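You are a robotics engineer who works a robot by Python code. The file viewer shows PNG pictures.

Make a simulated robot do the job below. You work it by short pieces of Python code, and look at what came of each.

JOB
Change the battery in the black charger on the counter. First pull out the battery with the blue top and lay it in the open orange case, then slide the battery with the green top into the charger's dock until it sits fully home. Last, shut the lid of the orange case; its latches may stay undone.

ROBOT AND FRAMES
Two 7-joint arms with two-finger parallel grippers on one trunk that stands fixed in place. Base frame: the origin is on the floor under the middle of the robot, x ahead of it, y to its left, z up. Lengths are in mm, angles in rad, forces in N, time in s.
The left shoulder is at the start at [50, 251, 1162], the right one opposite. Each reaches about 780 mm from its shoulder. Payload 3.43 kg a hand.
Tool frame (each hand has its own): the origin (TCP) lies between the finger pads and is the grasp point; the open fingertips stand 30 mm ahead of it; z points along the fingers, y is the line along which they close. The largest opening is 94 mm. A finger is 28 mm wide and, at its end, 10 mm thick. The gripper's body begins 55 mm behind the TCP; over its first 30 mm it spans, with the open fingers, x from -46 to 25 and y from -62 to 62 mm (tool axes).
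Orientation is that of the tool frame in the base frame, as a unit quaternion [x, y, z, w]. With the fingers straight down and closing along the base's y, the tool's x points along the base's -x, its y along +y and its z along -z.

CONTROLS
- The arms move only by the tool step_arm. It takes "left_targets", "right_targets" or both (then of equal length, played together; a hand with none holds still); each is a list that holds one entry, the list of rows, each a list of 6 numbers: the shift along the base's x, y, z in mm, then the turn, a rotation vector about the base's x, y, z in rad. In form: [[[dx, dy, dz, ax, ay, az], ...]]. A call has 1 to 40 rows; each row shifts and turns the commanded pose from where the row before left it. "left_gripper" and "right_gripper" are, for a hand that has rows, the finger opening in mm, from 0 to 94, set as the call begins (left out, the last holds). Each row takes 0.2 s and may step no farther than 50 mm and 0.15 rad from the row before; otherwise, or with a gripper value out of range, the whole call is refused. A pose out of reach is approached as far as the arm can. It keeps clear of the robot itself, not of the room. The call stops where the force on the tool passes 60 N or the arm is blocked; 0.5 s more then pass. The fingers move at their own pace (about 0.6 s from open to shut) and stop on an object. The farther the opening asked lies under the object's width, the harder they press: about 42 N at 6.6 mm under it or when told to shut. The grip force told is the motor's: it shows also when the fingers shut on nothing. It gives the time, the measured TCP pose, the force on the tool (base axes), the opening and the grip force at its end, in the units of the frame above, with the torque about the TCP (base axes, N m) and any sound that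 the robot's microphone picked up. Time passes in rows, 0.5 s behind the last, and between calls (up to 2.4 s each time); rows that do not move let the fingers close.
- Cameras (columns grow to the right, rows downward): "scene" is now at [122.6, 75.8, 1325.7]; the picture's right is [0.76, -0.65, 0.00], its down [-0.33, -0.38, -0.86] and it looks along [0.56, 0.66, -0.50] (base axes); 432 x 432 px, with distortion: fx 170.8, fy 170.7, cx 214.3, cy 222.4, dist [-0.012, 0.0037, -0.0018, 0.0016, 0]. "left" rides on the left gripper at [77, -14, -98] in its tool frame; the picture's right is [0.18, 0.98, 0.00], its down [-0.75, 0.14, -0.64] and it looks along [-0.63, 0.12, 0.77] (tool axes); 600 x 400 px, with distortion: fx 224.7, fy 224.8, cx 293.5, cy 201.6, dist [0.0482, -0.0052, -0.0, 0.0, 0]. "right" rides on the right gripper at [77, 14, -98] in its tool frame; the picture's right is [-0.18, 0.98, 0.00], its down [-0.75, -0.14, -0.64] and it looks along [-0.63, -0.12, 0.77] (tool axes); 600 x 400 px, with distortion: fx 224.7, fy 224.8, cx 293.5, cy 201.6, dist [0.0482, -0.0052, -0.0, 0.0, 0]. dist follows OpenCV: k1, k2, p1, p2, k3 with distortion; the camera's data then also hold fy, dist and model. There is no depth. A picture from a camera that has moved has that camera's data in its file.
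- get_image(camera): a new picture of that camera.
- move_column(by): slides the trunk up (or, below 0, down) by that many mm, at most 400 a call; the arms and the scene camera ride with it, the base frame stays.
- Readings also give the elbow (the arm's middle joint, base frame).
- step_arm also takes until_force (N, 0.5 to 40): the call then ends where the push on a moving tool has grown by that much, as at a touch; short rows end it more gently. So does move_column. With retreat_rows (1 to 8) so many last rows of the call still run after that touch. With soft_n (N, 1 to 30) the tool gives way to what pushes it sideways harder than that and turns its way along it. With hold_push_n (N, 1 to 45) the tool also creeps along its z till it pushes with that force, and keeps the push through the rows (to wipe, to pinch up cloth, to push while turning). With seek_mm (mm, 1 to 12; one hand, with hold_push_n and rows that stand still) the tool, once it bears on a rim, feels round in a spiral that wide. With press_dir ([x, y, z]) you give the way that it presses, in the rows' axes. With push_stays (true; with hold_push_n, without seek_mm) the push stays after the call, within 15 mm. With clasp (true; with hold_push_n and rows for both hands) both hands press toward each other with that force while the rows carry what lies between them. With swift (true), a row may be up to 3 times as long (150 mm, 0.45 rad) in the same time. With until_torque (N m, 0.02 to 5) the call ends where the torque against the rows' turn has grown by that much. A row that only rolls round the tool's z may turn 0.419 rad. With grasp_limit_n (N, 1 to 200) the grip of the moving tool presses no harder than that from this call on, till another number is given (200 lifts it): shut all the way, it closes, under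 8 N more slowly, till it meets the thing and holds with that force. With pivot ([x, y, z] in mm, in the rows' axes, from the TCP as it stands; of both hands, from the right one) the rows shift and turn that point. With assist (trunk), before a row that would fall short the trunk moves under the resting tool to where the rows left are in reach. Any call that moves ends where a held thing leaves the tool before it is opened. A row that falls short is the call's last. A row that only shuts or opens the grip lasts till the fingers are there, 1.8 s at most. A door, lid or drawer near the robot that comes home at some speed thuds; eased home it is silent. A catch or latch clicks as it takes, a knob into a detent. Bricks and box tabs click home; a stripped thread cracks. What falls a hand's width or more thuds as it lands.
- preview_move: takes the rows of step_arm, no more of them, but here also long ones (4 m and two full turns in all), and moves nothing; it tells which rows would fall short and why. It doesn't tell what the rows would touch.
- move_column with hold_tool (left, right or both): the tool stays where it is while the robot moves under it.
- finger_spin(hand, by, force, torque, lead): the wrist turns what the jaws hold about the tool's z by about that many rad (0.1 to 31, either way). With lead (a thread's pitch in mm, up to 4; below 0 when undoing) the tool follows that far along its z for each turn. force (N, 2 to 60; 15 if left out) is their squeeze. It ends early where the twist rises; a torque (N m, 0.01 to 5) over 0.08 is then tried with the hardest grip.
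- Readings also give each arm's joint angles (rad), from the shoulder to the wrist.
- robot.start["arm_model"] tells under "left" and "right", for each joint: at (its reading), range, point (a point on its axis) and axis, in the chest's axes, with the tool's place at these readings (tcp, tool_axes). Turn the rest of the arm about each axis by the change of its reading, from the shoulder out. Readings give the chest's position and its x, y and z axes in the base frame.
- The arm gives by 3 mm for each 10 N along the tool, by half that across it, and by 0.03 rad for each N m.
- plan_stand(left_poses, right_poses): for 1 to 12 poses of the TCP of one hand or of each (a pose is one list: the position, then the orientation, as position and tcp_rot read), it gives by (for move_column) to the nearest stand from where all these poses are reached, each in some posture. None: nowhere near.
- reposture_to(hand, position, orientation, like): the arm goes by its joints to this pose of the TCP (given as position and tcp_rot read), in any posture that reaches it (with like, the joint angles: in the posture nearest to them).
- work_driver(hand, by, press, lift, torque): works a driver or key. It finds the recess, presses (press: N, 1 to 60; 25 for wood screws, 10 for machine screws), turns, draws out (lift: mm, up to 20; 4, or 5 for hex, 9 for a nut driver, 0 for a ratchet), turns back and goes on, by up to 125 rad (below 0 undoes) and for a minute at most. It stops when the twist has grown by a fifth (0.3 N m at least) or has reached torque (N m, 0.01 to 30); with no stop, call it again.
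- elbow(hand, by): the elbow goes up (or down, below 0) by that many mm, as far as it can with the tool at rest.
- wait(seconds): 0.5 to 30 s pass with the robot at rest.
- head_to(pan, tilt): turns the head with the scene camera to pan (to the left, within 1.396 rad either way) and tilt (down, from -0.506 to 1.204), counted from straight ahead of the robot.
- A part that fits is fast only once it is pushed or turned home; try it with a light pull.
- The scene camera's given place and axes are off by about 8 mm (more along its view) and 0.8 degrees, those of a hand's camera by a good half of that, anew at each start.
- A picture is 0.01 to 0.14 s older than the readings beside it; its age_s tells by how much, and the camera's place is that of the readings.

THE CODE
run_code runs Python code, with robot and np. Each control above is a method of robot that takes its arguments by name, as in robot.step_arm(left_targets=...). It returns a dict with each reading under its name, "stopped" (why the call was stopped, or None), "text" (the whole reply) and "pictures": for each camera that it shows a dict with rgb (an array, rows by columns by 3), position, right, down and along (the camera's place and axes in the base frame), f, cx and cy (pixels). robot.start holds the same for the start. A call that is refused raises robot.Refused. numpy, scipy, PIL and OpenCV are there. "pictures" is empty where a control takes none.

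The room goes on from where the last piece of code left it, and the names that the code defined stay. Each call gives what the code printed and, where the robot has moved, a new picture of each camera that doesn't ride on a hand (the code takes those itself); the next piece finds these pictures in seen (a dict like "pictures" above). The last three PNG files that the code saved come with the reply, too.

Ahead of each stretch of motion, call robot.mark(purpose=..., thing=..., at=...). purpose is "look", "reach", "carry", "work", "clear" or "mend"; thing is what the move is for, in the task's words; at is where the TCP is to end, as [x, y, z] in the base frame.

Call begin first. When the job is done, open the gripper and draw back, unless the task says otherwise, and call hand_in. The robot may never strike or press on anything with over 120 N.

Request:
begin()

```text
The code runs in /workdir/runs/start0.
time_s: 0.0
left_position: [230.5, 252.1, 1357.5]
left_tcp_rot: [0.0, 1.0, 0.0, 0.0]
left_force: [-1.0, -0.4, -0.6]
left_wrist_torque: [0.02, -0.01, 0.01]
left_finger_gap: 94.0
left_gripper_force: 0.1
left_joint angles: [0.099, 2.496, 0.789, 1.656, -0.4, 2.011, -2.393]
left_elbow: [43.3, 419.4, 1407.2]
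right_position: [275.1, 47.9, 1357.4]
right_tcp_rot: [0.0, 1.0, 0.001, 0.0]
right_force: [-0.6, 0.2, 0.2]
right_wrist_torque: [0.0, 0.01, -0.03]
right_finger_gap: 94.1
right_gripper_force: 0.0
right_joint angles: [2.576, -0.119, -1.504, 0.962, -0.641, 2.011, -1.799]
right_elbow: [205.9, -193.1, 1411.9]
trunk travel left (down, up): [-377.0, 54.0]
chest position: [-0.3, -0.1, 1161.1]
chest axes: [[1.0, 0.0, 0.0], [0.0, 1.0, 0.0], [0.0, 0.0, 1.0]]
head pan, tilt: [0.869, 0.529]
at 0 s; pictures: scene
```

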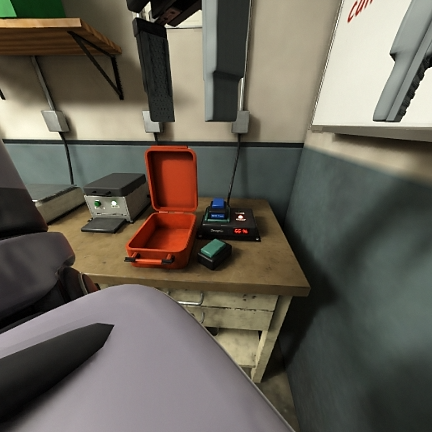

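```python
import cv2, json
from PIL import Image
print(robot.start.keys())
print(robot.start['text'])
print(robot.start['arm_model'])
p=robot.start['pictures']
for k,v in p.items():
    print(k,{a:b for a,b in v.items() if a!='rgb'})
im=p['scene']['rgb']
Image.fromarray(im).crop((100,130,320,310)).resize((1100,900),Image.BICUBIC).save('a.png')
r=robot.get_image(camera='left'); l=r['pictures']['left']; Image.fromarray(l['rgb']).save('l.png')
print({a:b for a,b in l.items() if a!='rgb'})
r=robot.get_image(camera='right'); l=r['pictures']['right']; Image.fromarray(l['rgb']).save('r.png')
print({a:b for a,b in l.items() if a!='rgb'})
```

```text
dict_keys(['stopped', 'text', 'time_s', 'left_position', 'left_tcp_rot', 'left_force', 'left_wrist_torque', 'left_finger_gap', 'left_gripper_force', 'left_joint angles', 'left_elbow', 'right_position', 'right_tcp_rot', 'right_force', 'right_wrist_torque', 'right_finger_gap', 'right_gripper_force', 'right_joint angles', 'right_elbow', 'trunk travel left (down, up)', 'chest position', 'chest axes', 'head pan, tilt', 'pictures', 'arm_model'])
time_s: 0.0
left_position: [230.5, 252.1, 1357.5]
left_tcp_rot: [0.0, 1.0, 0.0, 0.0]
left_force: [-1.0, -0.4, -0.6]
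left_wrist_torque: [0.02, -0.01, 0.01]
left_finger_gap: 94.0
left_gripper_force: 0.1
left_joint angles: [0.099, 2.496, 0.789, 1.656, -0.4, 2.011, -2.393]
left_elbow: [43.3, 419.4, 1407.2]
right_position: [275.1, 47.9, 1357.4]
right_tcp_rot: [0.0, 1.0, 0.001, 0.0]
right_force: [-0.6, 0.2, 0.2]
right_wrist_torque: [0.0, 0.01, -0.03]
right_finger_gap: 94.1
right_gripper_force: 0.0
right_joint angles: [2.576, -0.119, -1.504, 0.962, -0.641, 2.011, -1.799]
right_elbow: [205.9, -193.1, 1411.9]
trunk travel left (down, up): [-377.0, 54.0]
chest position: [-0.3, -0.1, 1161.1]
chest axes: [[1.0, 0.0, 0.0], [0.0, 1.0, 0.0], [0.0, 0.0, 1.0]]
head pan, tilt: [0.869, 0.529]
{'left': {'at': [0.09966, 2.49547, 0.78941, 1.65667, -0.39898, 2.00992, -2.39232], 'range': [[-1.15192, 2.96706], [-0.40143, 2.56563], [-2.56563, 2.56563], [0.03491, 2.51327], [-2.86234, 2.86234], [-2.00713, 2.00713], [-3.00197, 3.00197]], 'point': [[50.0, 186.7, 0.0], [50.0, 251.1, 0.0], [42.9, 304.9, 70.9], [39.5, 419.0, 246.3], [100.1, 373.2, 302.2], [229.9, 252.5, 385.6], [229.9, 252.5, 330.6]], 'axis': [[0.0, -1.0, 0.0], [0.995, 0.0, 0.0996], [0.0795, -0.6021, -0.7945], [0.7487, 0.5623, -0.3512], [-0.6626, 0.6164, -0.4255], [0.681, 0.7323, 0.0003], [-0.0005, 0.0, 1.0]], 'slides': [False, False, False, False, False, False, False], 'tcp': [230.0, 252.5, 195.6], 'tool_axes': [[-1.0, -0.0002, -0.0005], [-0.0002, 1.0, 0.0], [0.0005, 0.0, -1.0]]}, 'right': {'at': [2.57698, -0.11886, -1.50517, 0.9615, -0.64019, 2.00992, -1.79978], 'range': [[-1.15192, 2.96706], [-0.40143, 2.56563], [-2.56563, 2.56563], [0.03491, 2.51327], [-2.86234, 2.86234], [-2.00713, 2.00713], [-3.00197, 3.00197]], 'point': [[50.0, -186.7, 0.0], [50.0, -251.1, 0.0], [97.4, -240.6, 74.9], [205.8, -196.0, 248.3], [234.9, -124.3, 302.2], [275.4, 48.1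, 385.8], [275.4, 48.2, 330.8]], 'axis': [[0.0, -1.0, 0.0], [0.8448, 0.0, -0.5351], [0.5313, 0.1186, 0.8388], [-0.8388, -0.0652, 0.5405], [0.2067, 0.8804, 0.4269], [-0.9736, 0.2284, 0.0004], [0.0, 0.002, -1.0]], 'slides': [False, False, False, False, False, False, False], 'tcp': [275.4, 48.5, 195.8], 'tool_axes': [[-1.0, 0.0014, 0.0], [0.0014, 1.0, 0.002], [0.0, 0.002, -1.0]]}}
scene {'position': array([ 122.6,   75.8, 1325.7]), 'right': array([ 0.7633, -0.6461,  0.    ]), 'down': array([-0.3255, -0.3845, -0.8638]), 'along': array([ 0.5581,  0.6593, -0.5038]), 'f': 170.8, 'cx': 214.3, 'cy': 222.4, 'fy': 170.7, 'dist': array([-0.012 ,  0.0037, -0.0018,  0.0016,  0.    ]), 'model': 'radial', 'age_s': 0.043}
right {'position': array([ 199.5,   62.2, 1455.5]), 'right': array([0.1863, 0.9824, 0.0035]), 'down': array([ 0.7524, -0.145 ,  0.6426]), 'along': array([ 0.6319, -0.1171, -0.7662]), 'f': 224.7, 'cx': 293.5, 'cy': 201.6, 'fy': 224.8, 'dist': array([ 0.0482, -0.0052, -0.    ,  0.    ,  0.    ]), 'model': 'radial', 'age_s': 0.046}
left {'position': array([ 153.5,  238. , 1455.6]), 'right': array([-0.1853,  0.9827, -0.0016]), 'down': array([0.7526, 0.1429, 0.6428]), 'along': array([ 0.6319,  0.1179, -0.766 ]), 'f': 224.7, 'cx': 293.5, 'cy': 201.6, 'fy': 224.8, 'dist': array([ 0.0482, -0.0052, -0.    ,  0.    ,  0.    ]), 'model': 'radial', 'age_s': 0.038}
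{'position': array([ 153.5,  238. , 1455.6]), 'right': array([-0.1853,  0.9827, -0.0016]), 'down': array([0.7526, 0.1429, 0.6428]), 'along': array([ 0.6319,  0.1179, -0.766 ]), 'f': 224.7, 'cx': 293.5, 'cy': 201.6, 'fy': 224.8, 'dist': array([ 0.0482, -0.0052, -0.    ,  0.    ,  0.    ]), 'model': 'radial', 'age_s': 0.038}
{'position': array([ 199.5,   62.2, 1455.5]), 'right': array([0.1863, 0.9824, 0.0035]), 'down': array([ 0.7524, -0.145 ,  0.6426]), 'along': array([ 0.6319, -0.1171, -0.7662]), 'f': 224.7, 'cx': 293.5, 'cy': 201.6, 'fy': 224.8, 'dist': array([ 0.0482, -0.0052, -0.    ,  0.    ,  0.    ]), 'model': 'radial', 'age_s': 0.046}
at 0 s; pictures: a.png, l.png, r.png
```

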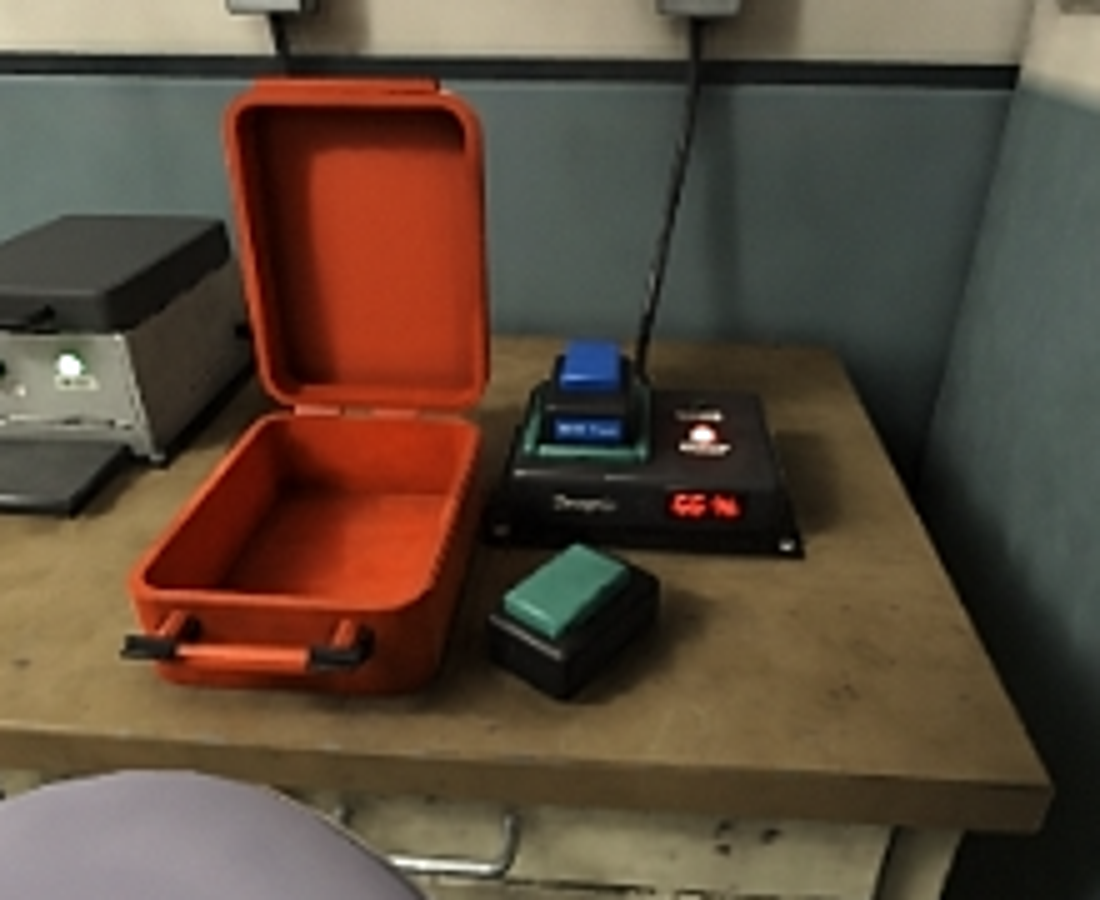

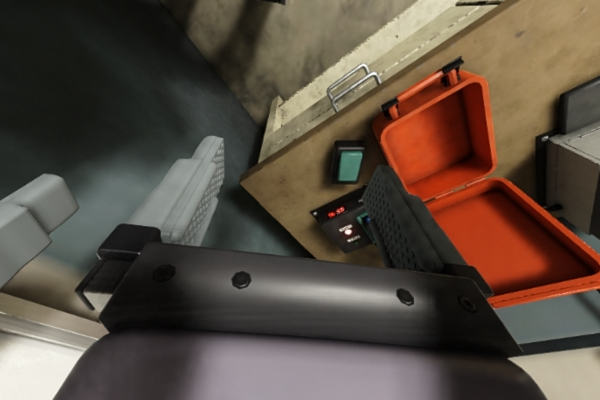

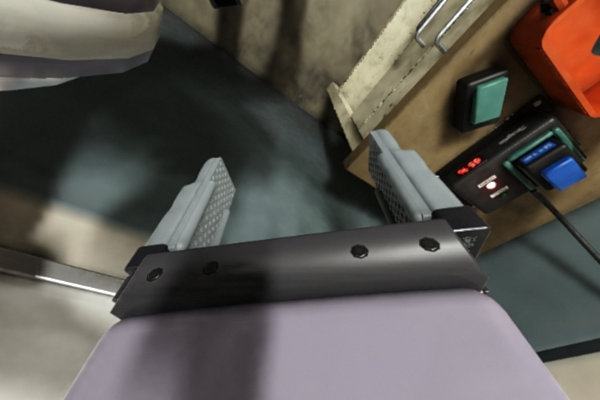

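```python
from scipy.spatial.transform import Rotation as Rot
np.set_printoptions(precision=3,suppress=True,linewidth=150)
def pic(cam):
    return robot.get_image(camera=cam)['pictures'][cam]
def Kd(c):
    return np.array([[c['f'],0,c['cx']],[0,c['fy'],c['cy']],[0,0,1.]]),np.array(c['dist'],float)
def Rc(c): return np.array([c['right'],c['down'],c['along']],float)
def ray(c,uv):
    K,d=Kd(c)
    n=cv2.undistortPointsIter(np.array([[uv]],float),K,d,None,None,(3,100,1e-9))[0,0]
    v=Rc(c).T@np.array([n[0],n[1],1.]); return np.array(c['position'],float),v/np.linalg.norm(v)
def proj(c,P):
    P=np.atleast_2d(np.array(P,float)); K,d=Kd(c)
    Q=(P-c['position'])@Rc(c).T
    return cv2.projectPoints(Q,np.zeros(3),np.zeros(3),K,d)[0][:,0]
def onz(c,uv,z):
    o,v=ray(c,uv); return o+v*(z-o[2])/v[2]
def tri(*obs):
    A=np.zeros((3,3));b=np.zeros(3);R=[]
    for c,uv in obs:
        o,v=ray(c,uv);M=np.eye(3)-np.outer(v,v);A+=M;b+=M@o;R.append((o,M))
    P=np.linalg.solve(A,b)
    return P,[round(float(np.linalg.norm(M@(P-o))),1) for o,M in R]
def zoom(c,box,s,name,pts=None,gamma=1.0,grid=10):
    x0,y0,x1,y1=box
    a=c['rgb']
    if gamma!=1: a=(255*(a/255.)**gamma).astype(np.uint8)
    im=np.array(Image.fromarray(a).crop(box).resize(((x1-x0)*s,(y1-y0)*s),Image.BICUBIC)).copy()
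    if grid:
        for x in range((x0//grid+1)*grid,x1,grid):
            X=int((x-x0+.5)*s);cv2.line(im,(X,0),(X,8),(255,255,0),1);cv2.putText(im,str(x),(X-12,20),0,0.35,(255,255,0),1)
        for y in range((y0//grid+1)*grid,y1,grid):
            Y=int((y-y0+.5)*s);cv2.line(im,(0,Y),(8,Y),(255,255,0),1);cv2.putText(im,str(y),(10,Y+4),0,0.35,(255,255,0),1)
    if pts is not None:
        for u,v in pts:
            cv2.circle(im,(int((u-x0+.5)*s),int((v-y0+.5)*s)),2,(255,0,255),-1)
    Image.fromarray(im).save(name)
def unz(box,s,X,Y): return (box[0]+X/s-.5,box[1]+Y/s-.5)
S0=pic('scene');L0=pic('left');R0=pic('right')
bS=(180,185,280,285);bL=(290,120,410,260);bR=(420,50,600,230)
zoom(S0,bS,10,'a.png',gamma=.7);zoom(L0,bL,8,'l.png',gamma=.7);zoom(R0,bR,6,'r.png',gamma=.7)
```

```text
at 0 s; pictures: a.png, l.png, r.png
```

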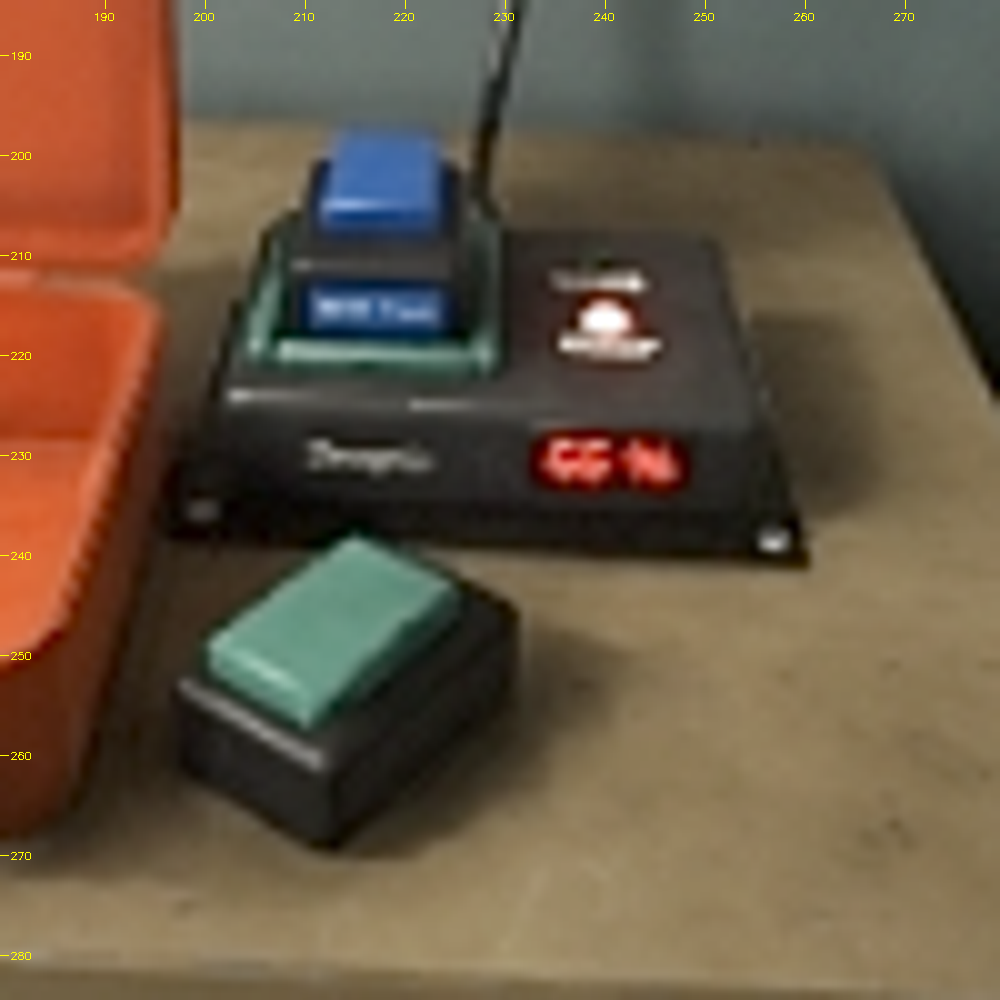

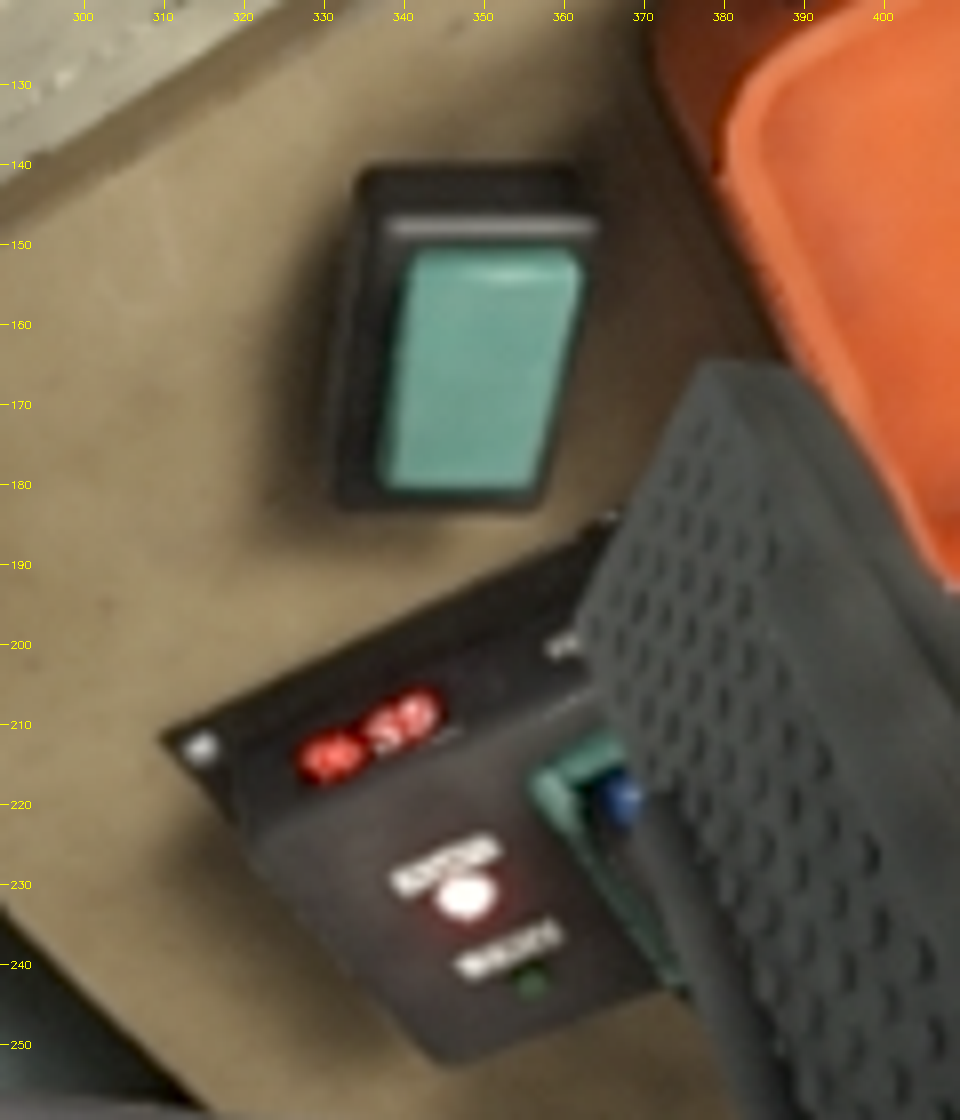

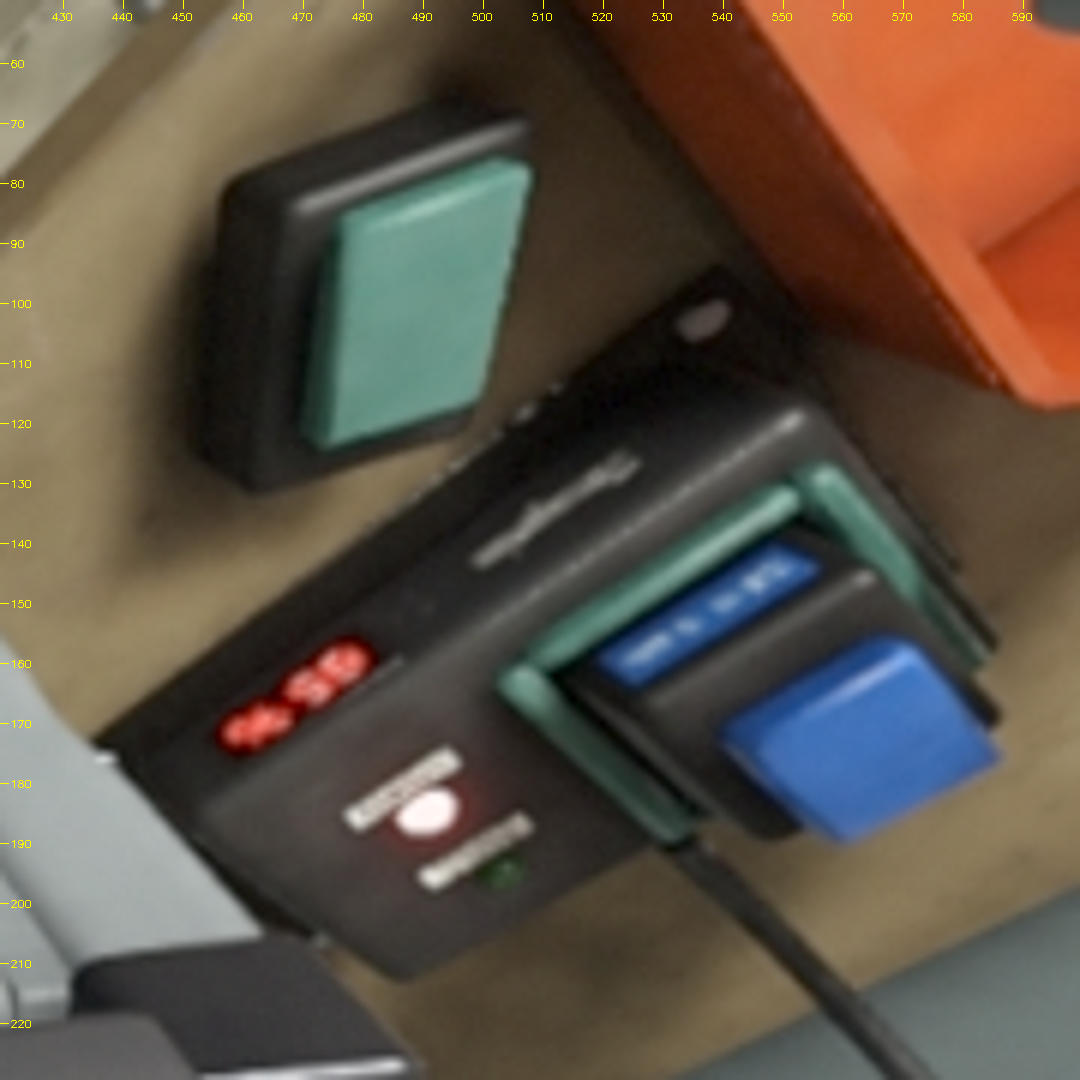

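```python
s=lambda X,Y:(S0,unz(bS,10,X,Y)); l=lambda X,Y:(L0,unz(bL,8,X,Y)); r=lambda X,Y:(R0,unz(bR,6,X,Y))
pts={
'g_nearL':[s(210,645),l(582,258),r(528,168)],
'g_nearR':[s(305,700),l(415,258),r(345,215)],
'g_farR':[s(455,585),l(388,490),r(325,445)],
'g_farL':[s(358,537),l(535,487),r(480,400)],
'redlamp':[s(603,318),l(465,897),r(427,812)],
'screwR':[s(772,541),l(200,747)],
'screwL':[s(203,510),r(703,320)],
'dockFR':[s(487,350),l(545,778),r(520,680)],
'dockFL':[s(258,345),r(820,475)],
'blueFL':[s(325,205),r(905,645)],
'blueFR':[s(437,207),r(745,740)],
'blueBR':[s(435,135),r(845,840)],
'blueBL':[s(340,133),r(1000,760)],
'chgBR':[s(718,237),l(450,1065),r(405,980)],
'bodyFL':[s(297,262),r(868,575)],
'bodyFR':[s(450,268),r(655,705)],
'plateFR':[s(808,565),l(158,740),r(88,742)],
'plateFL':[s(165,535),r(720,265)],
}
for k,v in pts.items(): print(k,*tri(*v))
zoom(S0,(110,135,320,305),5,'a.png',gamma=.8);zoom(L0,(230,30,600,330),3,'l.png',gamma=.8,grid=20);zoom(R0,(320,0,600,230),4,'r.png',gamma=.8,grid=20)
```

```text
g_nearL [380.51  450.129 956.417] [2.0, 1.6, 2.7]
g_nearR [381.447 396.2   966.366] [4.5, 1.6, 4.6]
g_farR [465.364 417.047 960.256] [3.5, 2.9, 2.8]
g_farL [460.554 466.415 955.741] [2.0, 0.8, 2.0]
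redlamp [640.036 503.983 970.31 ] [6.3, 2.8, 4.6]
screwR [628.675 398.717 916.035] [3.8, 3.8]
screwL [469.966 576.955 904.278] [4.3, 4.3]
dockFR [569.462 507.375 977.619] [4.7, 0.6, 4.1]
dockFL [501.883 576.168 974.598] [4.4, 4.4]
blueFL [ 543.629  582.087 1024.669] [4.3, 4.3]
blueFR [ 574.691  547.345 1026.936] [3.5, 3.5]
blueBR [ 636.389  612.685 1021.954] [5.3, 5.3]
blueBL [ 607.308  647.092 1020.06 ] [5.0, 5.0]
chgBR [759.036 539.248 959.033] [3.6, 0.8, 3.9]
bodyFL [ 526.696  579.807 1004.062] [4.7, 4.7]
bodyFR [ 570.255  533.431 1005.139] [3.8, 3.8]
plateFR [614.249 376.667 926.081] [4.1, 7.0, 5.3]
plateFL [452.863 580.782 896.647] [4.8, 4.8]
at 0 s; pictures: a.png, l.png, r.png
```

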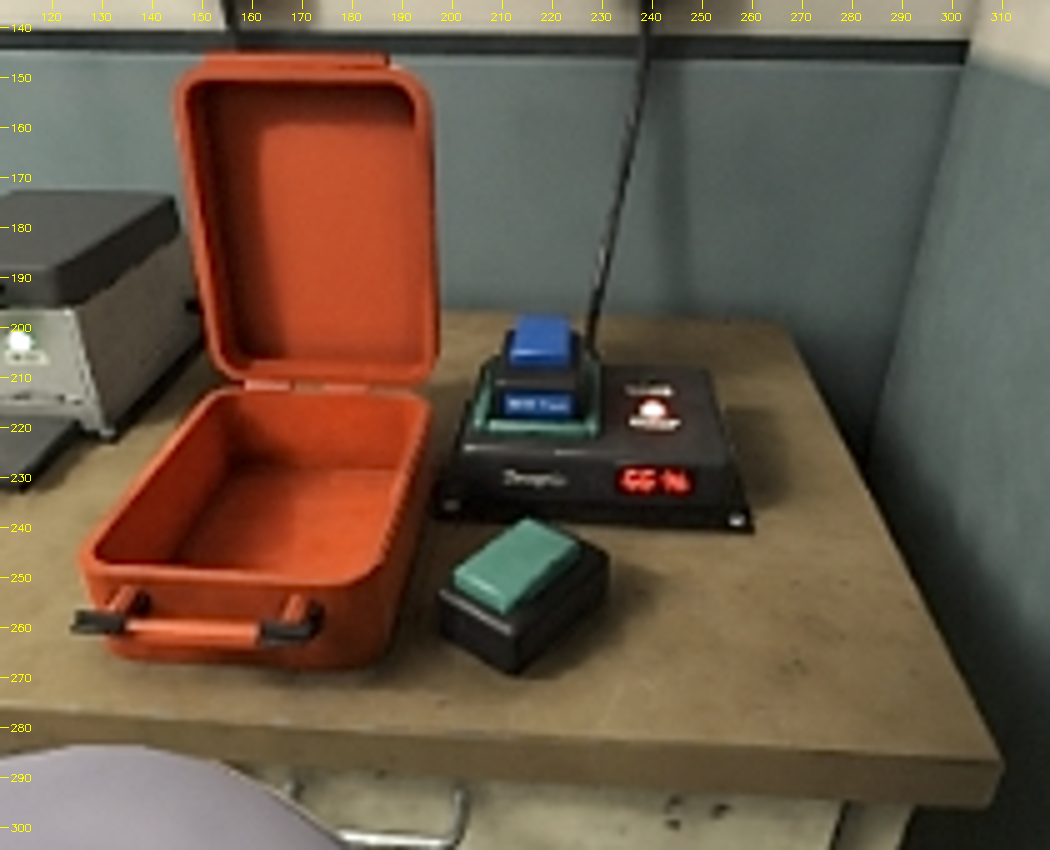

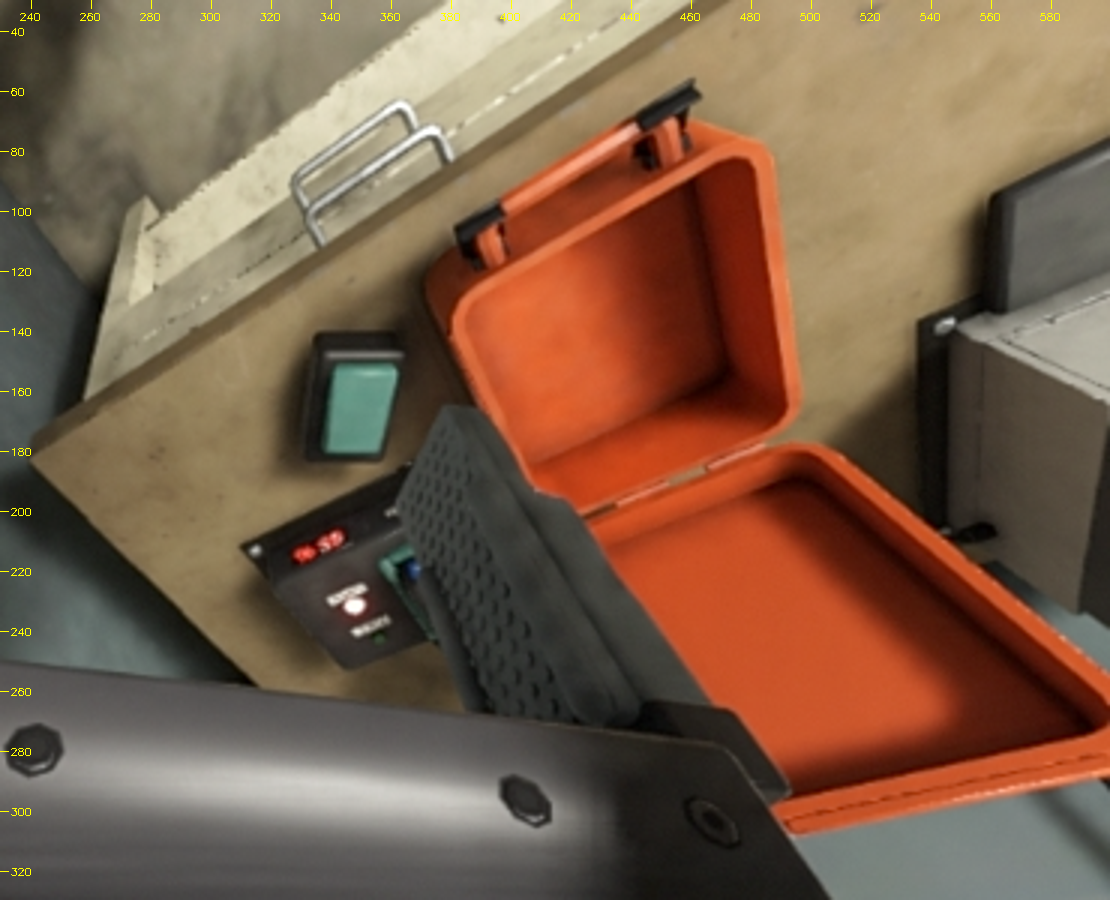

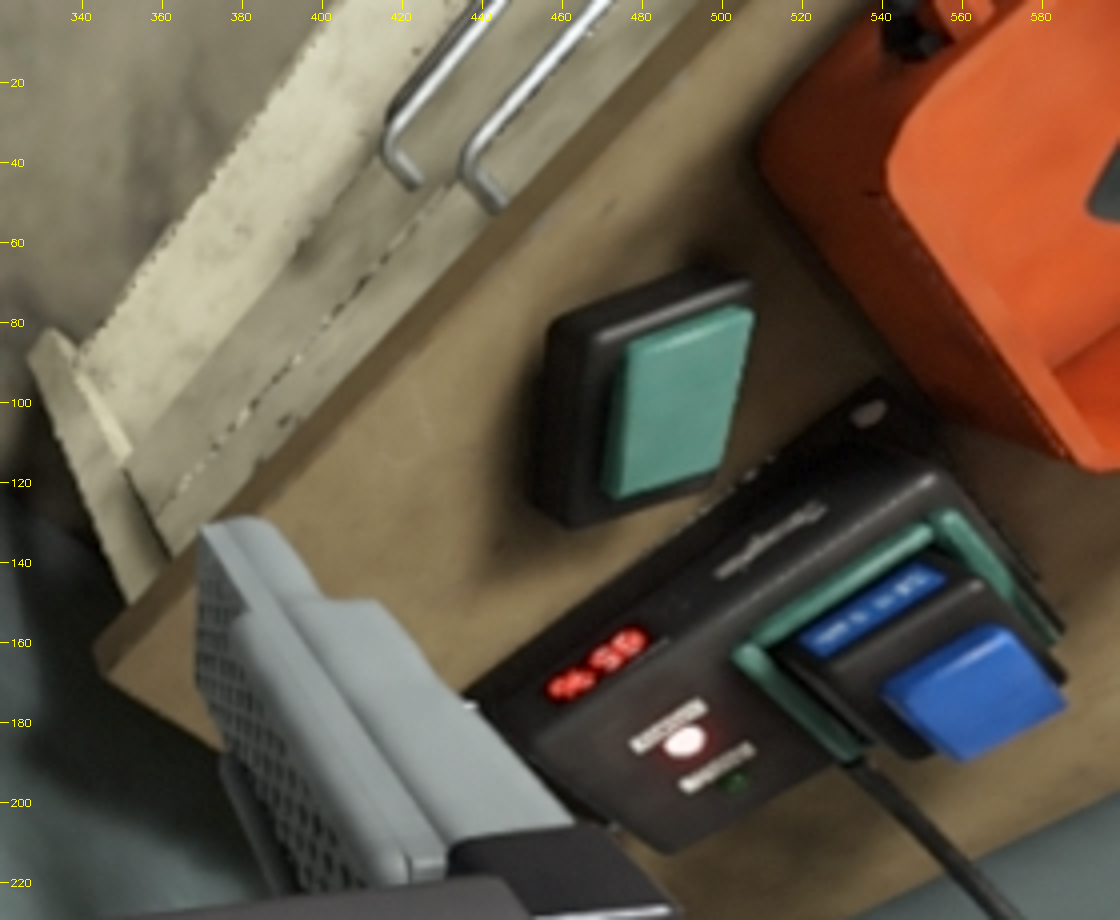

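```python
bS2=(110,135,320,305);bL2=(230,30,600,330);bR2=(320,0,600,230)
s2=lambda X,Y:(S0,unz(bS2,5,X,Y)); l2=lambda X,Y:(L0,unz(bL2,3,X,Y)); r2=lambda X,Y:(R0,unz(bR2,4,X,Y))
pts2={
'cornerTop':[s2(1003,762),l2(32,463),r2(105,675)],
'caseFR':[s2(372,580),l2(457,305),r2(895,140)],
'caseFL':[s2(85,565),l2(765,145)],
'caseBL':[s2(215,390),l2(797,418)],
'caseBR':[s2(428,398),r2(1095,468)],
'floorBL':[s2(235,462),l2(727,378)],
'hingeL':[s2(247,385),l2(765,447)],
'hingeL2':[s2(293,386),l2(707,469)],
'lidTL_in':[s2(195,85),l2(1105,735)],
'latchL':[s2(72,620),l2(697,88)],
'latchR':[s2(320,632),l2(458,235)],
'handleL':[s2(125,627),l2(640,128)],
'handleR':[s2(260,632),l2(502,207)],
'drawerH':[s2(463,790),l2(322,245),r2(497,210)],
}
for k,v in pts2.items(): print(k,*tri(*v))
AM=robot.start['arm_model']['left']
q0=np.array(AM['at']);RNG=np.array(AM['range']);PT=np.array(AM['point']);AX=np.array(AM['axis']);AX/=np.linalg.norm(AX,axis=1)[:,None]
def fk(q,chest=np.array([-0.3,-0.1,1161.1])):
    R=np.eye(3);t=np.zeros(3);P=[]
    for i in range(7):
        P.append(R@PT[i]+t+chest)
        Ri=Rot.from_rotvec(AX[i]*(q[i]-q0[i])).as_matrix();ti=PT[i]-Ri@PT[i]
        t=R@ti+t;R=R@Ri
    return R@np.array(AM['tcp'])+t+chest,R@np.array(AM['tool_axes']).T,np.array(P)
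def toolR(yaw,tilt,top=True):
    # yaw: heading of fingers (deg); tilt from straight down (deg); top: camera on the upper/far side
    a=np.radians(yaw);t=np.radians(tilt);u=np.array([np.cos(a),np.sin(a),0]);Z=np.array([0,0,1.])
    z=u*np.sin(t)-Z*np.cos(t);x=u*np.cos(t)+Z*np.sin(t)
    if not top:x=-x
    return np.array([x,np.cross(z,x),z]).T
def quat(R): return Rot.from_matrix(R).as_quat().tolist()
from scipy.optimize import least_squares
def ik(p,R,qi,chest=np.array([-0.3,-0.1,1161.1]),w=0.5):
    def f(q):
        a,b,_=fk(q,chest);return np.r_[a-p,200*Rot.from_matrix(b@R.T).as_rotvec(),w*(q-qi)]
    r=least_squares(f,np.clip(qi,RNG[:,0]+1e-3,RNG[:,1]-1e-3),bounds=(RNG[:,0],RNG[:,1]))
    return r.x,np.linalg.norm(r.fun[:6])
for top in (True,False):
  for tilt in (15,20,25,30,35,40,45):
    R=toolR(45.5,tilt,top)
    print(top,tilt,robot.plan_stand(left_poses=[[590,597,1000]+quat(R),[590,597,1080]+quat(R)])['text'].replace('\n',' | '))
```

```text
cornerTop [572.102 151.323 893.697] [2.4, 4.6, 4.5]
caseFR [319.637 464.334 973.457] [3.7, 3.1, 0.6]
caseFL [189.548 614.832 961.844] [0.8, 0.8]
caseBL [348.455 754.974 989.296] [3.4, 3.4]
caseBR [478.165 614.163 990.502] [5.1, 5.1]
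floorBL [351.942 746.983 918.502] [4.8, 4.8]
hingeL [378.595 756.733 984.055] [4.0, 4.0]
hingeL2 [406.705 725.021 985.749] [2.9, 2.9]
lidTL_in [ 394.049  791.374 1230.072] [4.9, 4.9]
latchL [166.759 544.185 975.653] [2.6, 2.6]
latchR [273.325 444.872 971.108] [2.1, 2.1]
handleL [191.247 530.663 965.285] [2.7, 2.7]
handleR [248.311 465.449 972.845] [0.9, 0.9]
drawerH [340.176 393.106 821.457] [3.5, 2.8, 4.8]
True 15 by: None
True 20 by: None
True 25 by: None
True 30 by: 0.0
True 35 by: 0.0
True 40 by: 0.0
True 45 by: 0.0
False 15 by: None
False 20 by: None
False 25 by: None
False 30 by: 0.0
False 35 by: 0.0
False 40 by: 0.0
False 45 by: 0.0
at 0 s; pictures: scene
```

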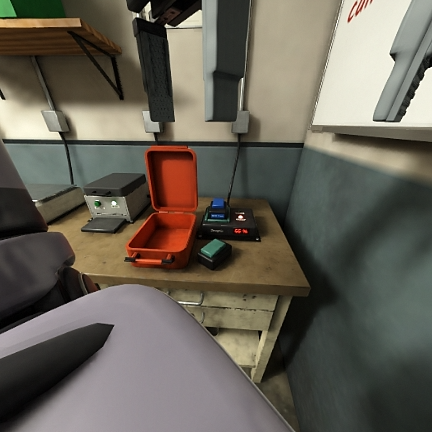

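```python
allp={**pts,**pts2}
names=list(allp)
cams=[S0,L0,R0]
def adj(c,d):
    e=dict(c);R=Rot.from_rotvec(d[3:]).as_matrix()
    e['position']=c['position']+d[:3]
    for k in('right','down','along'):e[k]=R@c[k]
    return e
X0=np.array([tri(*allp[n])[0] for n in names])
groups=[['g_nearL','g_nearR','g_farR','g_farL'],['blueFL','blueFR','blueBL','blueBR'],['screwL','screwR'],['dockFL','dockFR'],['caseFR','caseFL','caseBL','caseBR'],['plateFL','plateFR','cornerTop'],['handleL','handleR'],['latchL','latchR'],['bodyFL','bodyFR']]
def f(x):
    D=x[:18].reshape(3,6);X=x[18:].reshape(-1,3);cs={id(c):adj(c,d) for c,d in zip(cams,D)}
    o=[]
    for n,P in zip(names,X):
        for c,uv in allp[n]: o+=list((proj(cs[id(c)],P)[0]-uv)/0.7)
    for d,sp,sa in zip(D,(6,3,3),(.6,.35,.35)): o+=list(d[:3]/sp)+list(d[3:]/np.radians(sa))
    for g in groups:
        z=X[[names.index(n) for n in g],2];o+=list((z-z.mean())/2)
    return np.array(o)
res=least_squares(f,np.r_[np.zeros(18),X0.ravel()],loss='soft_l1',x_scale=np.r_[np.tile([1,1,1,.002,.002,.002],3),np.ones(X0.size)])
D0=res.x[:18].reshape(3,6);XB=dict(zip(names,res.x[18:].reshape(-1,3)))
print(D0)
a=np.radians(46);U=np.array([np.cos(a),np.sin(a),0]);W=np.array([-np.sin(a),np.cos(a),0]);Z=np.array([0,0,1.])
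for n in names: print(n,XB[n],np.array([XB[n]@U,XB[n]@W]))
```

```text
[[-0.622  3.221 -0.418 -0.005  0.003 -0.012]
 [ 0.984 -0.057 -2.169  0.001  0.001  0.002]
 [-0.808 -0.669  2.375  0.     0.     0.002]]
g_nearL [381.992 451.307 954.219] [589.997  38.722]
g_nearR [386.319 400.804 955.061] [556.674   0.527]
g_farR [468.2   419.368 954.779] [626.907 -45.477]
g_farL [461.068 466.852 954.273] [656.11   -7.362]
redlamp [649.143 509.149 961.366] [ 817.184 -113.27 ]
screwR [644.128 403.732 899.547] [ 737.87  -182.891]
screwL [473.582 579.067 899.538] [745.524  61.587]
dockFR [576.463 512.343 969.765] [768.994 -58.769]
dockFL [506.417 579.039 969.722] [768.313  37.949]
blueFL [ 551.178  588.843 1017.371] [806.459  12.56 ]
blueFR [ 584.7    556.694 1017.468] [806.619 -33.886]
blueBR [ 642.904  615.614 1017.187] [889.435 -34.825]
blueBL [ 611.651  648.214 1017.147] [891.174  10.302]
chgBR [770.673 546.366 948.802] [ 928.377 -174.838]
bodyFL [532.225 583.484 998.677] [789.438  22.472]
bodyFR [576.965 538.336 998.719] [788.04  -41.075]
plateFR [645.029 391.975 892.86 ] [ 730.038 -191.707]
plateFL [456.409 582.133 892.188] [735.8    76.071]
cornerTop [571.34  150.15  891.566] [ 504.895 -306.685]
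caseFR [318.155 466.667 972.154] [556.701  95.313]
caseFL [189.29  606.144 971.231] [567.515 284.899]
caseBL [357.893 772.826 972.354] [804.538 279.404]
caseBR [491.447 633.065 972.318] [796.776  86.246]
floorBL [359.227 756.582 906.992] [793.779 267.16 ]
hingeL [386.284 767.405 973.109] [820.36  255.215]
hingeL2 [414.5   735.602 974.46 ] [817.083 212.826]
lidTL_in [ 405.56   808.224 1222.212] [863.114 269.704]
latchL [169.057 545.521 972.031] [509.852 257.341]
latchR [271.416 444.714 971.716] [508.442 113.684]
handleL [193.21  529.226 965.534] [514.909 228.647]
handleR [250.546 468.428 966.215] [511.003 145.169]
drawerH [344.193 396.718 811.475] [524.471  27.992]
at 0 s; pictures: none, as the robot has not moved
```

```python
def B(u,w,z): return U*u+W*w+Z*z
def uw(P):
    P=np.array(P);return np.stack([P@U,P@W,P@Z],-1)
print(uw(onz(adj(R0,D0[2]),unz(bR,6,680,835),969)),uw(onz(adj(R0,D0[2]),unz(bR,6,985,655),969)))
cur={'p':np.array(robot.start['left_position']),'R':Rot.from_quat(robot.start['left_tcp_rot']).as_matrix(),'q':np.array(robot.start['left_joint angles'])}
def rows_from(poses,p,R):
    out=[]
    for P,Q in poses:
        out.append(list(map(float,np.r_[P-p,Rot.from_matrix(Q@R.T).as_rotvec()])));p,R=P,Q
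    return out
pA=B(800,-11,1110)
for dy in(-134,226):
    N=30;poses=[]
    for i in range(1,N+1):
        t=i/N
        R=Rot.from_rotvec(-W*np.radians(35)*t).as_matrix()@Rot.from_rotvec(Z*np.radians(dy)*t).as_matrix()@cur['R']
        poses.append((cur['p']+(pA-cur['p'])*t,R))
    print(dy,robot.preview_move(left_targets=[rows_from(poses,cur['p'],cur['R'])])['text'])
    q=cur['q']
    for i,(P,R) in enumerate(poses):
        q,e=ik(P,R,q)
        if i%5==4:print(q,round(e,1),fk(q)[2][3])
```

```text
[907.657 -63.067 969.   ] [904.583  38.657 969.   ]
-134 left hand would fall short: row 8, 9, 10, 11, 12, 13, 14, 15, 16, 17, 18, 19, 20, 21, 22, 23, 24, 25, 26, 27, 28, 29, 30 (row 8: joint 6, 7 at its end (1 is at the shoulder); short by 8.0 mm and 0.035 rad; another posture of the arm reaches the last pose; with assist the robot looks for a place from which the rows are in reach)
[-0.039  2.34   0.823  1.722 -0.706  1.964 -2.846] 0.0 [  71.805  454.656 1377.895]
[-0.46   2.103  1.247  1.851 -1.102  2.007 -3.002] 38.8 [ 129.642  497.908 1308.102]
[-0.773  2.062  1.431  2.016 -1.427  2.007 -3.002] 122.4 [ 161.832  504.13  1272.075]
[ 0.007  2.566 -0.442  2.099 -2.541  0.145 -3.002] 144.0 [  65.915  420.303 1406.132]
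[-0.346  2.566 -0.442  1.523 -2.862 -0.455 -3.002] 106.6 [ 149.65   420.297 1385.411]
[-1.152  2.566 -0.412  0.227 -2.862 -1.304 -3.002] 79.7 [ 281.14   419.845 1244.127]
226 every row is in reach
[ 0.135  2.506  0.519  1.723 -0.584  1.833 -1.983] 0.0 [  33.833  419.731 1406.544]
[ 0.108  2.559  0.273  1.741 -0.708  1.588 -1.516] 0.0 [  41.776  410.302 1413.142]
[-0.009  2.566  0.133  1.703 -0.832  1.358 -0.952] 0.0 [  71.759  410.908 1411.916]
[-0.18   2.566  0.04   1.604 -0.921  1.133 -0.355] 0.0 [ 113.961  412.462 1403.517]
[-0.399  2.566 -0.013  1.435 -0.956  0.924  0.247] 0.0 [ 164.953  413.358 1383.187]
[-0.672  2.566 -0.024  1.174 -0.91   0.753  0.819] 0.0 [ 220.541  413.545 1343.743]
at 0 s; pictures: scene
```

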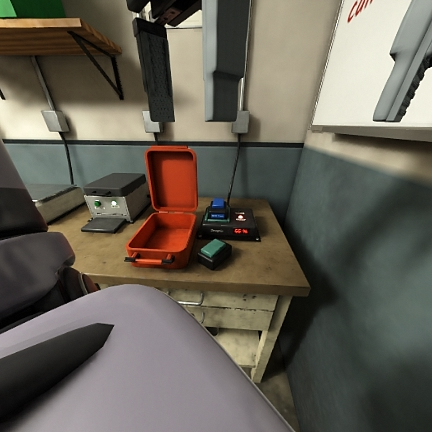

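```python
def upd(r):
    cur['p']=np.array(r['left_position']);cur['R']=Rot.from_quat(r['left_tcp_rot']).as_matrix();cur['q']=np.array(r['left_joint angles']);cur['r']=r
    cur['chest']=np.array(r.get('chest position',[-.3,-.1,1161.1]))
def rep(r):
    upd(r)
    R=cur['R'];z=R[:,2];y=R[:,1]
    print('t',r['time_s'],'stopped',r['stopped'],'| uwz',uw(cur['p']),'xyz',cur['p'],'tilt %.1f'%np.degrees(np.arccos(-z[2])),'yaw %.1f'%(np.degrees(np.arctan2(y[1],y[0]))+90),'roll %.1f'%np.degrees(np.arcsin(y[2])))
    print('  F(uwz)',uw(r['left_force']),'T(uwz)',uw(r['left_wrist_torque']),'gap',r['left_finger_gap'],'grip',r['left_gripper_force'],'q',cur['q'],'elbow',r['left_elbow'],'chest',cur['chest'])
    for ln in r['text'].split('\n'):
        k=ln.split(':')[0]
        if not(k.startswith('left_') or k.startswith('right_') or k in('time_s','chest position','chest axes','head pan, tilt','trunk travel left (down, up)')): print('  >',ln)
def ease(t): return t*t*(3-2*t)*0.5+0.5*t
shots=[]
def shot():
    c=pic('left');c['tp']=cur['p'].copy();c['tR']=cur['R'].copy();shots.append(c);return c
pA=B(700,-8,1130)
N=36;poses=[]
for i in range(1,N+1):
    t=ease(i/N)
    R=Rot.from_rotvec(-W*np.radians(20)*t).as_matrix()@Rot.from_rotvec(Z*np.radians(226)*t).as_matrix()@cur['R']
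    poses.append((cur['p']+(pA-cur['p'])*t,R))
rows=rows_from(poses,cur['p'],cur['R'])
print(np.linalg.norm(np.array(rows)[:,3:],axis=1).max())
pv=robot.preview_move(left_targets=[rows])['text'];print(pv)
if 'every row' in pv:
    robot.mark(purpose='reach',thing='battery with the blue top',at=pA.tolist())
    r=robot.step_arm(left_targets=[rows]);rep(r)
    L1=shot();Image.fromarray(L1['rgb']).resize((1200,800),Image.BICUBIC).save('l.png')
```

```text
0.13740941001506762
every row is in reach
t 7.6 stopped None | uwz [ 699.241   -7.043 1129.4  ] xyz [ 490.8  498.1 1129.4] tilt 19.8 yaw 45.9 roll -0.0
  F(uwz) [ 0.563 -0.151  1.2  ] T(uwz) [ 0.028 -0.     0.   ] gap 94.0 grip 0.1 q [-0.456  2.337  0.272  1.435 -1.134  1.197  0.965] elbow [157.8, 462.3, 1341.2] chest [  -0.2   -0.2 1161.2]
  > left joints allow a turn about the tool's z of: [4.014, -2.094]
at 8 s; pictures: scene, l.png
```

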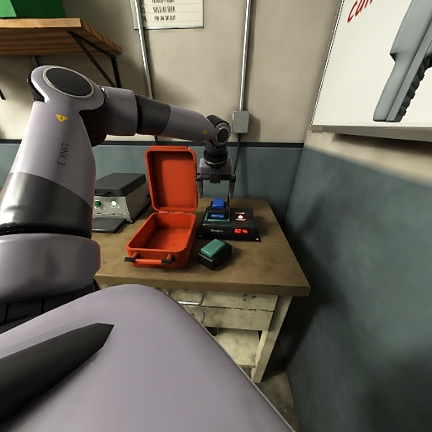

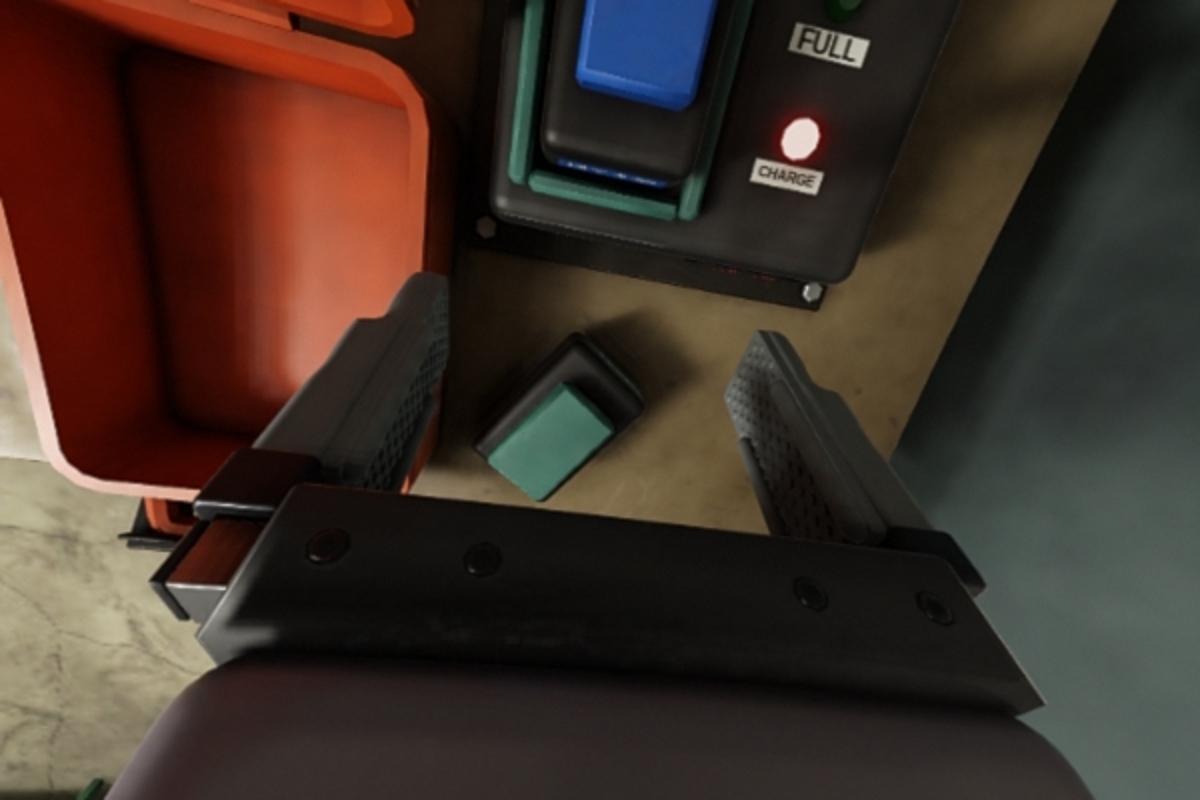

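```python
bG=(225,155,335,265);bD=(220,0,490,170)
zoom(L1,bG,9,'a.png',gamma=.55);zoom(L1,bD,4,'l.png',gamma=.6,grid=20)
R1=pic('right');Image.fromarray(R1['rgb']).resize((1200,800),Image.BICUBIC).save('r.png')
```

```text
at 8 s; pictures: a.png, l.png, r.png
```

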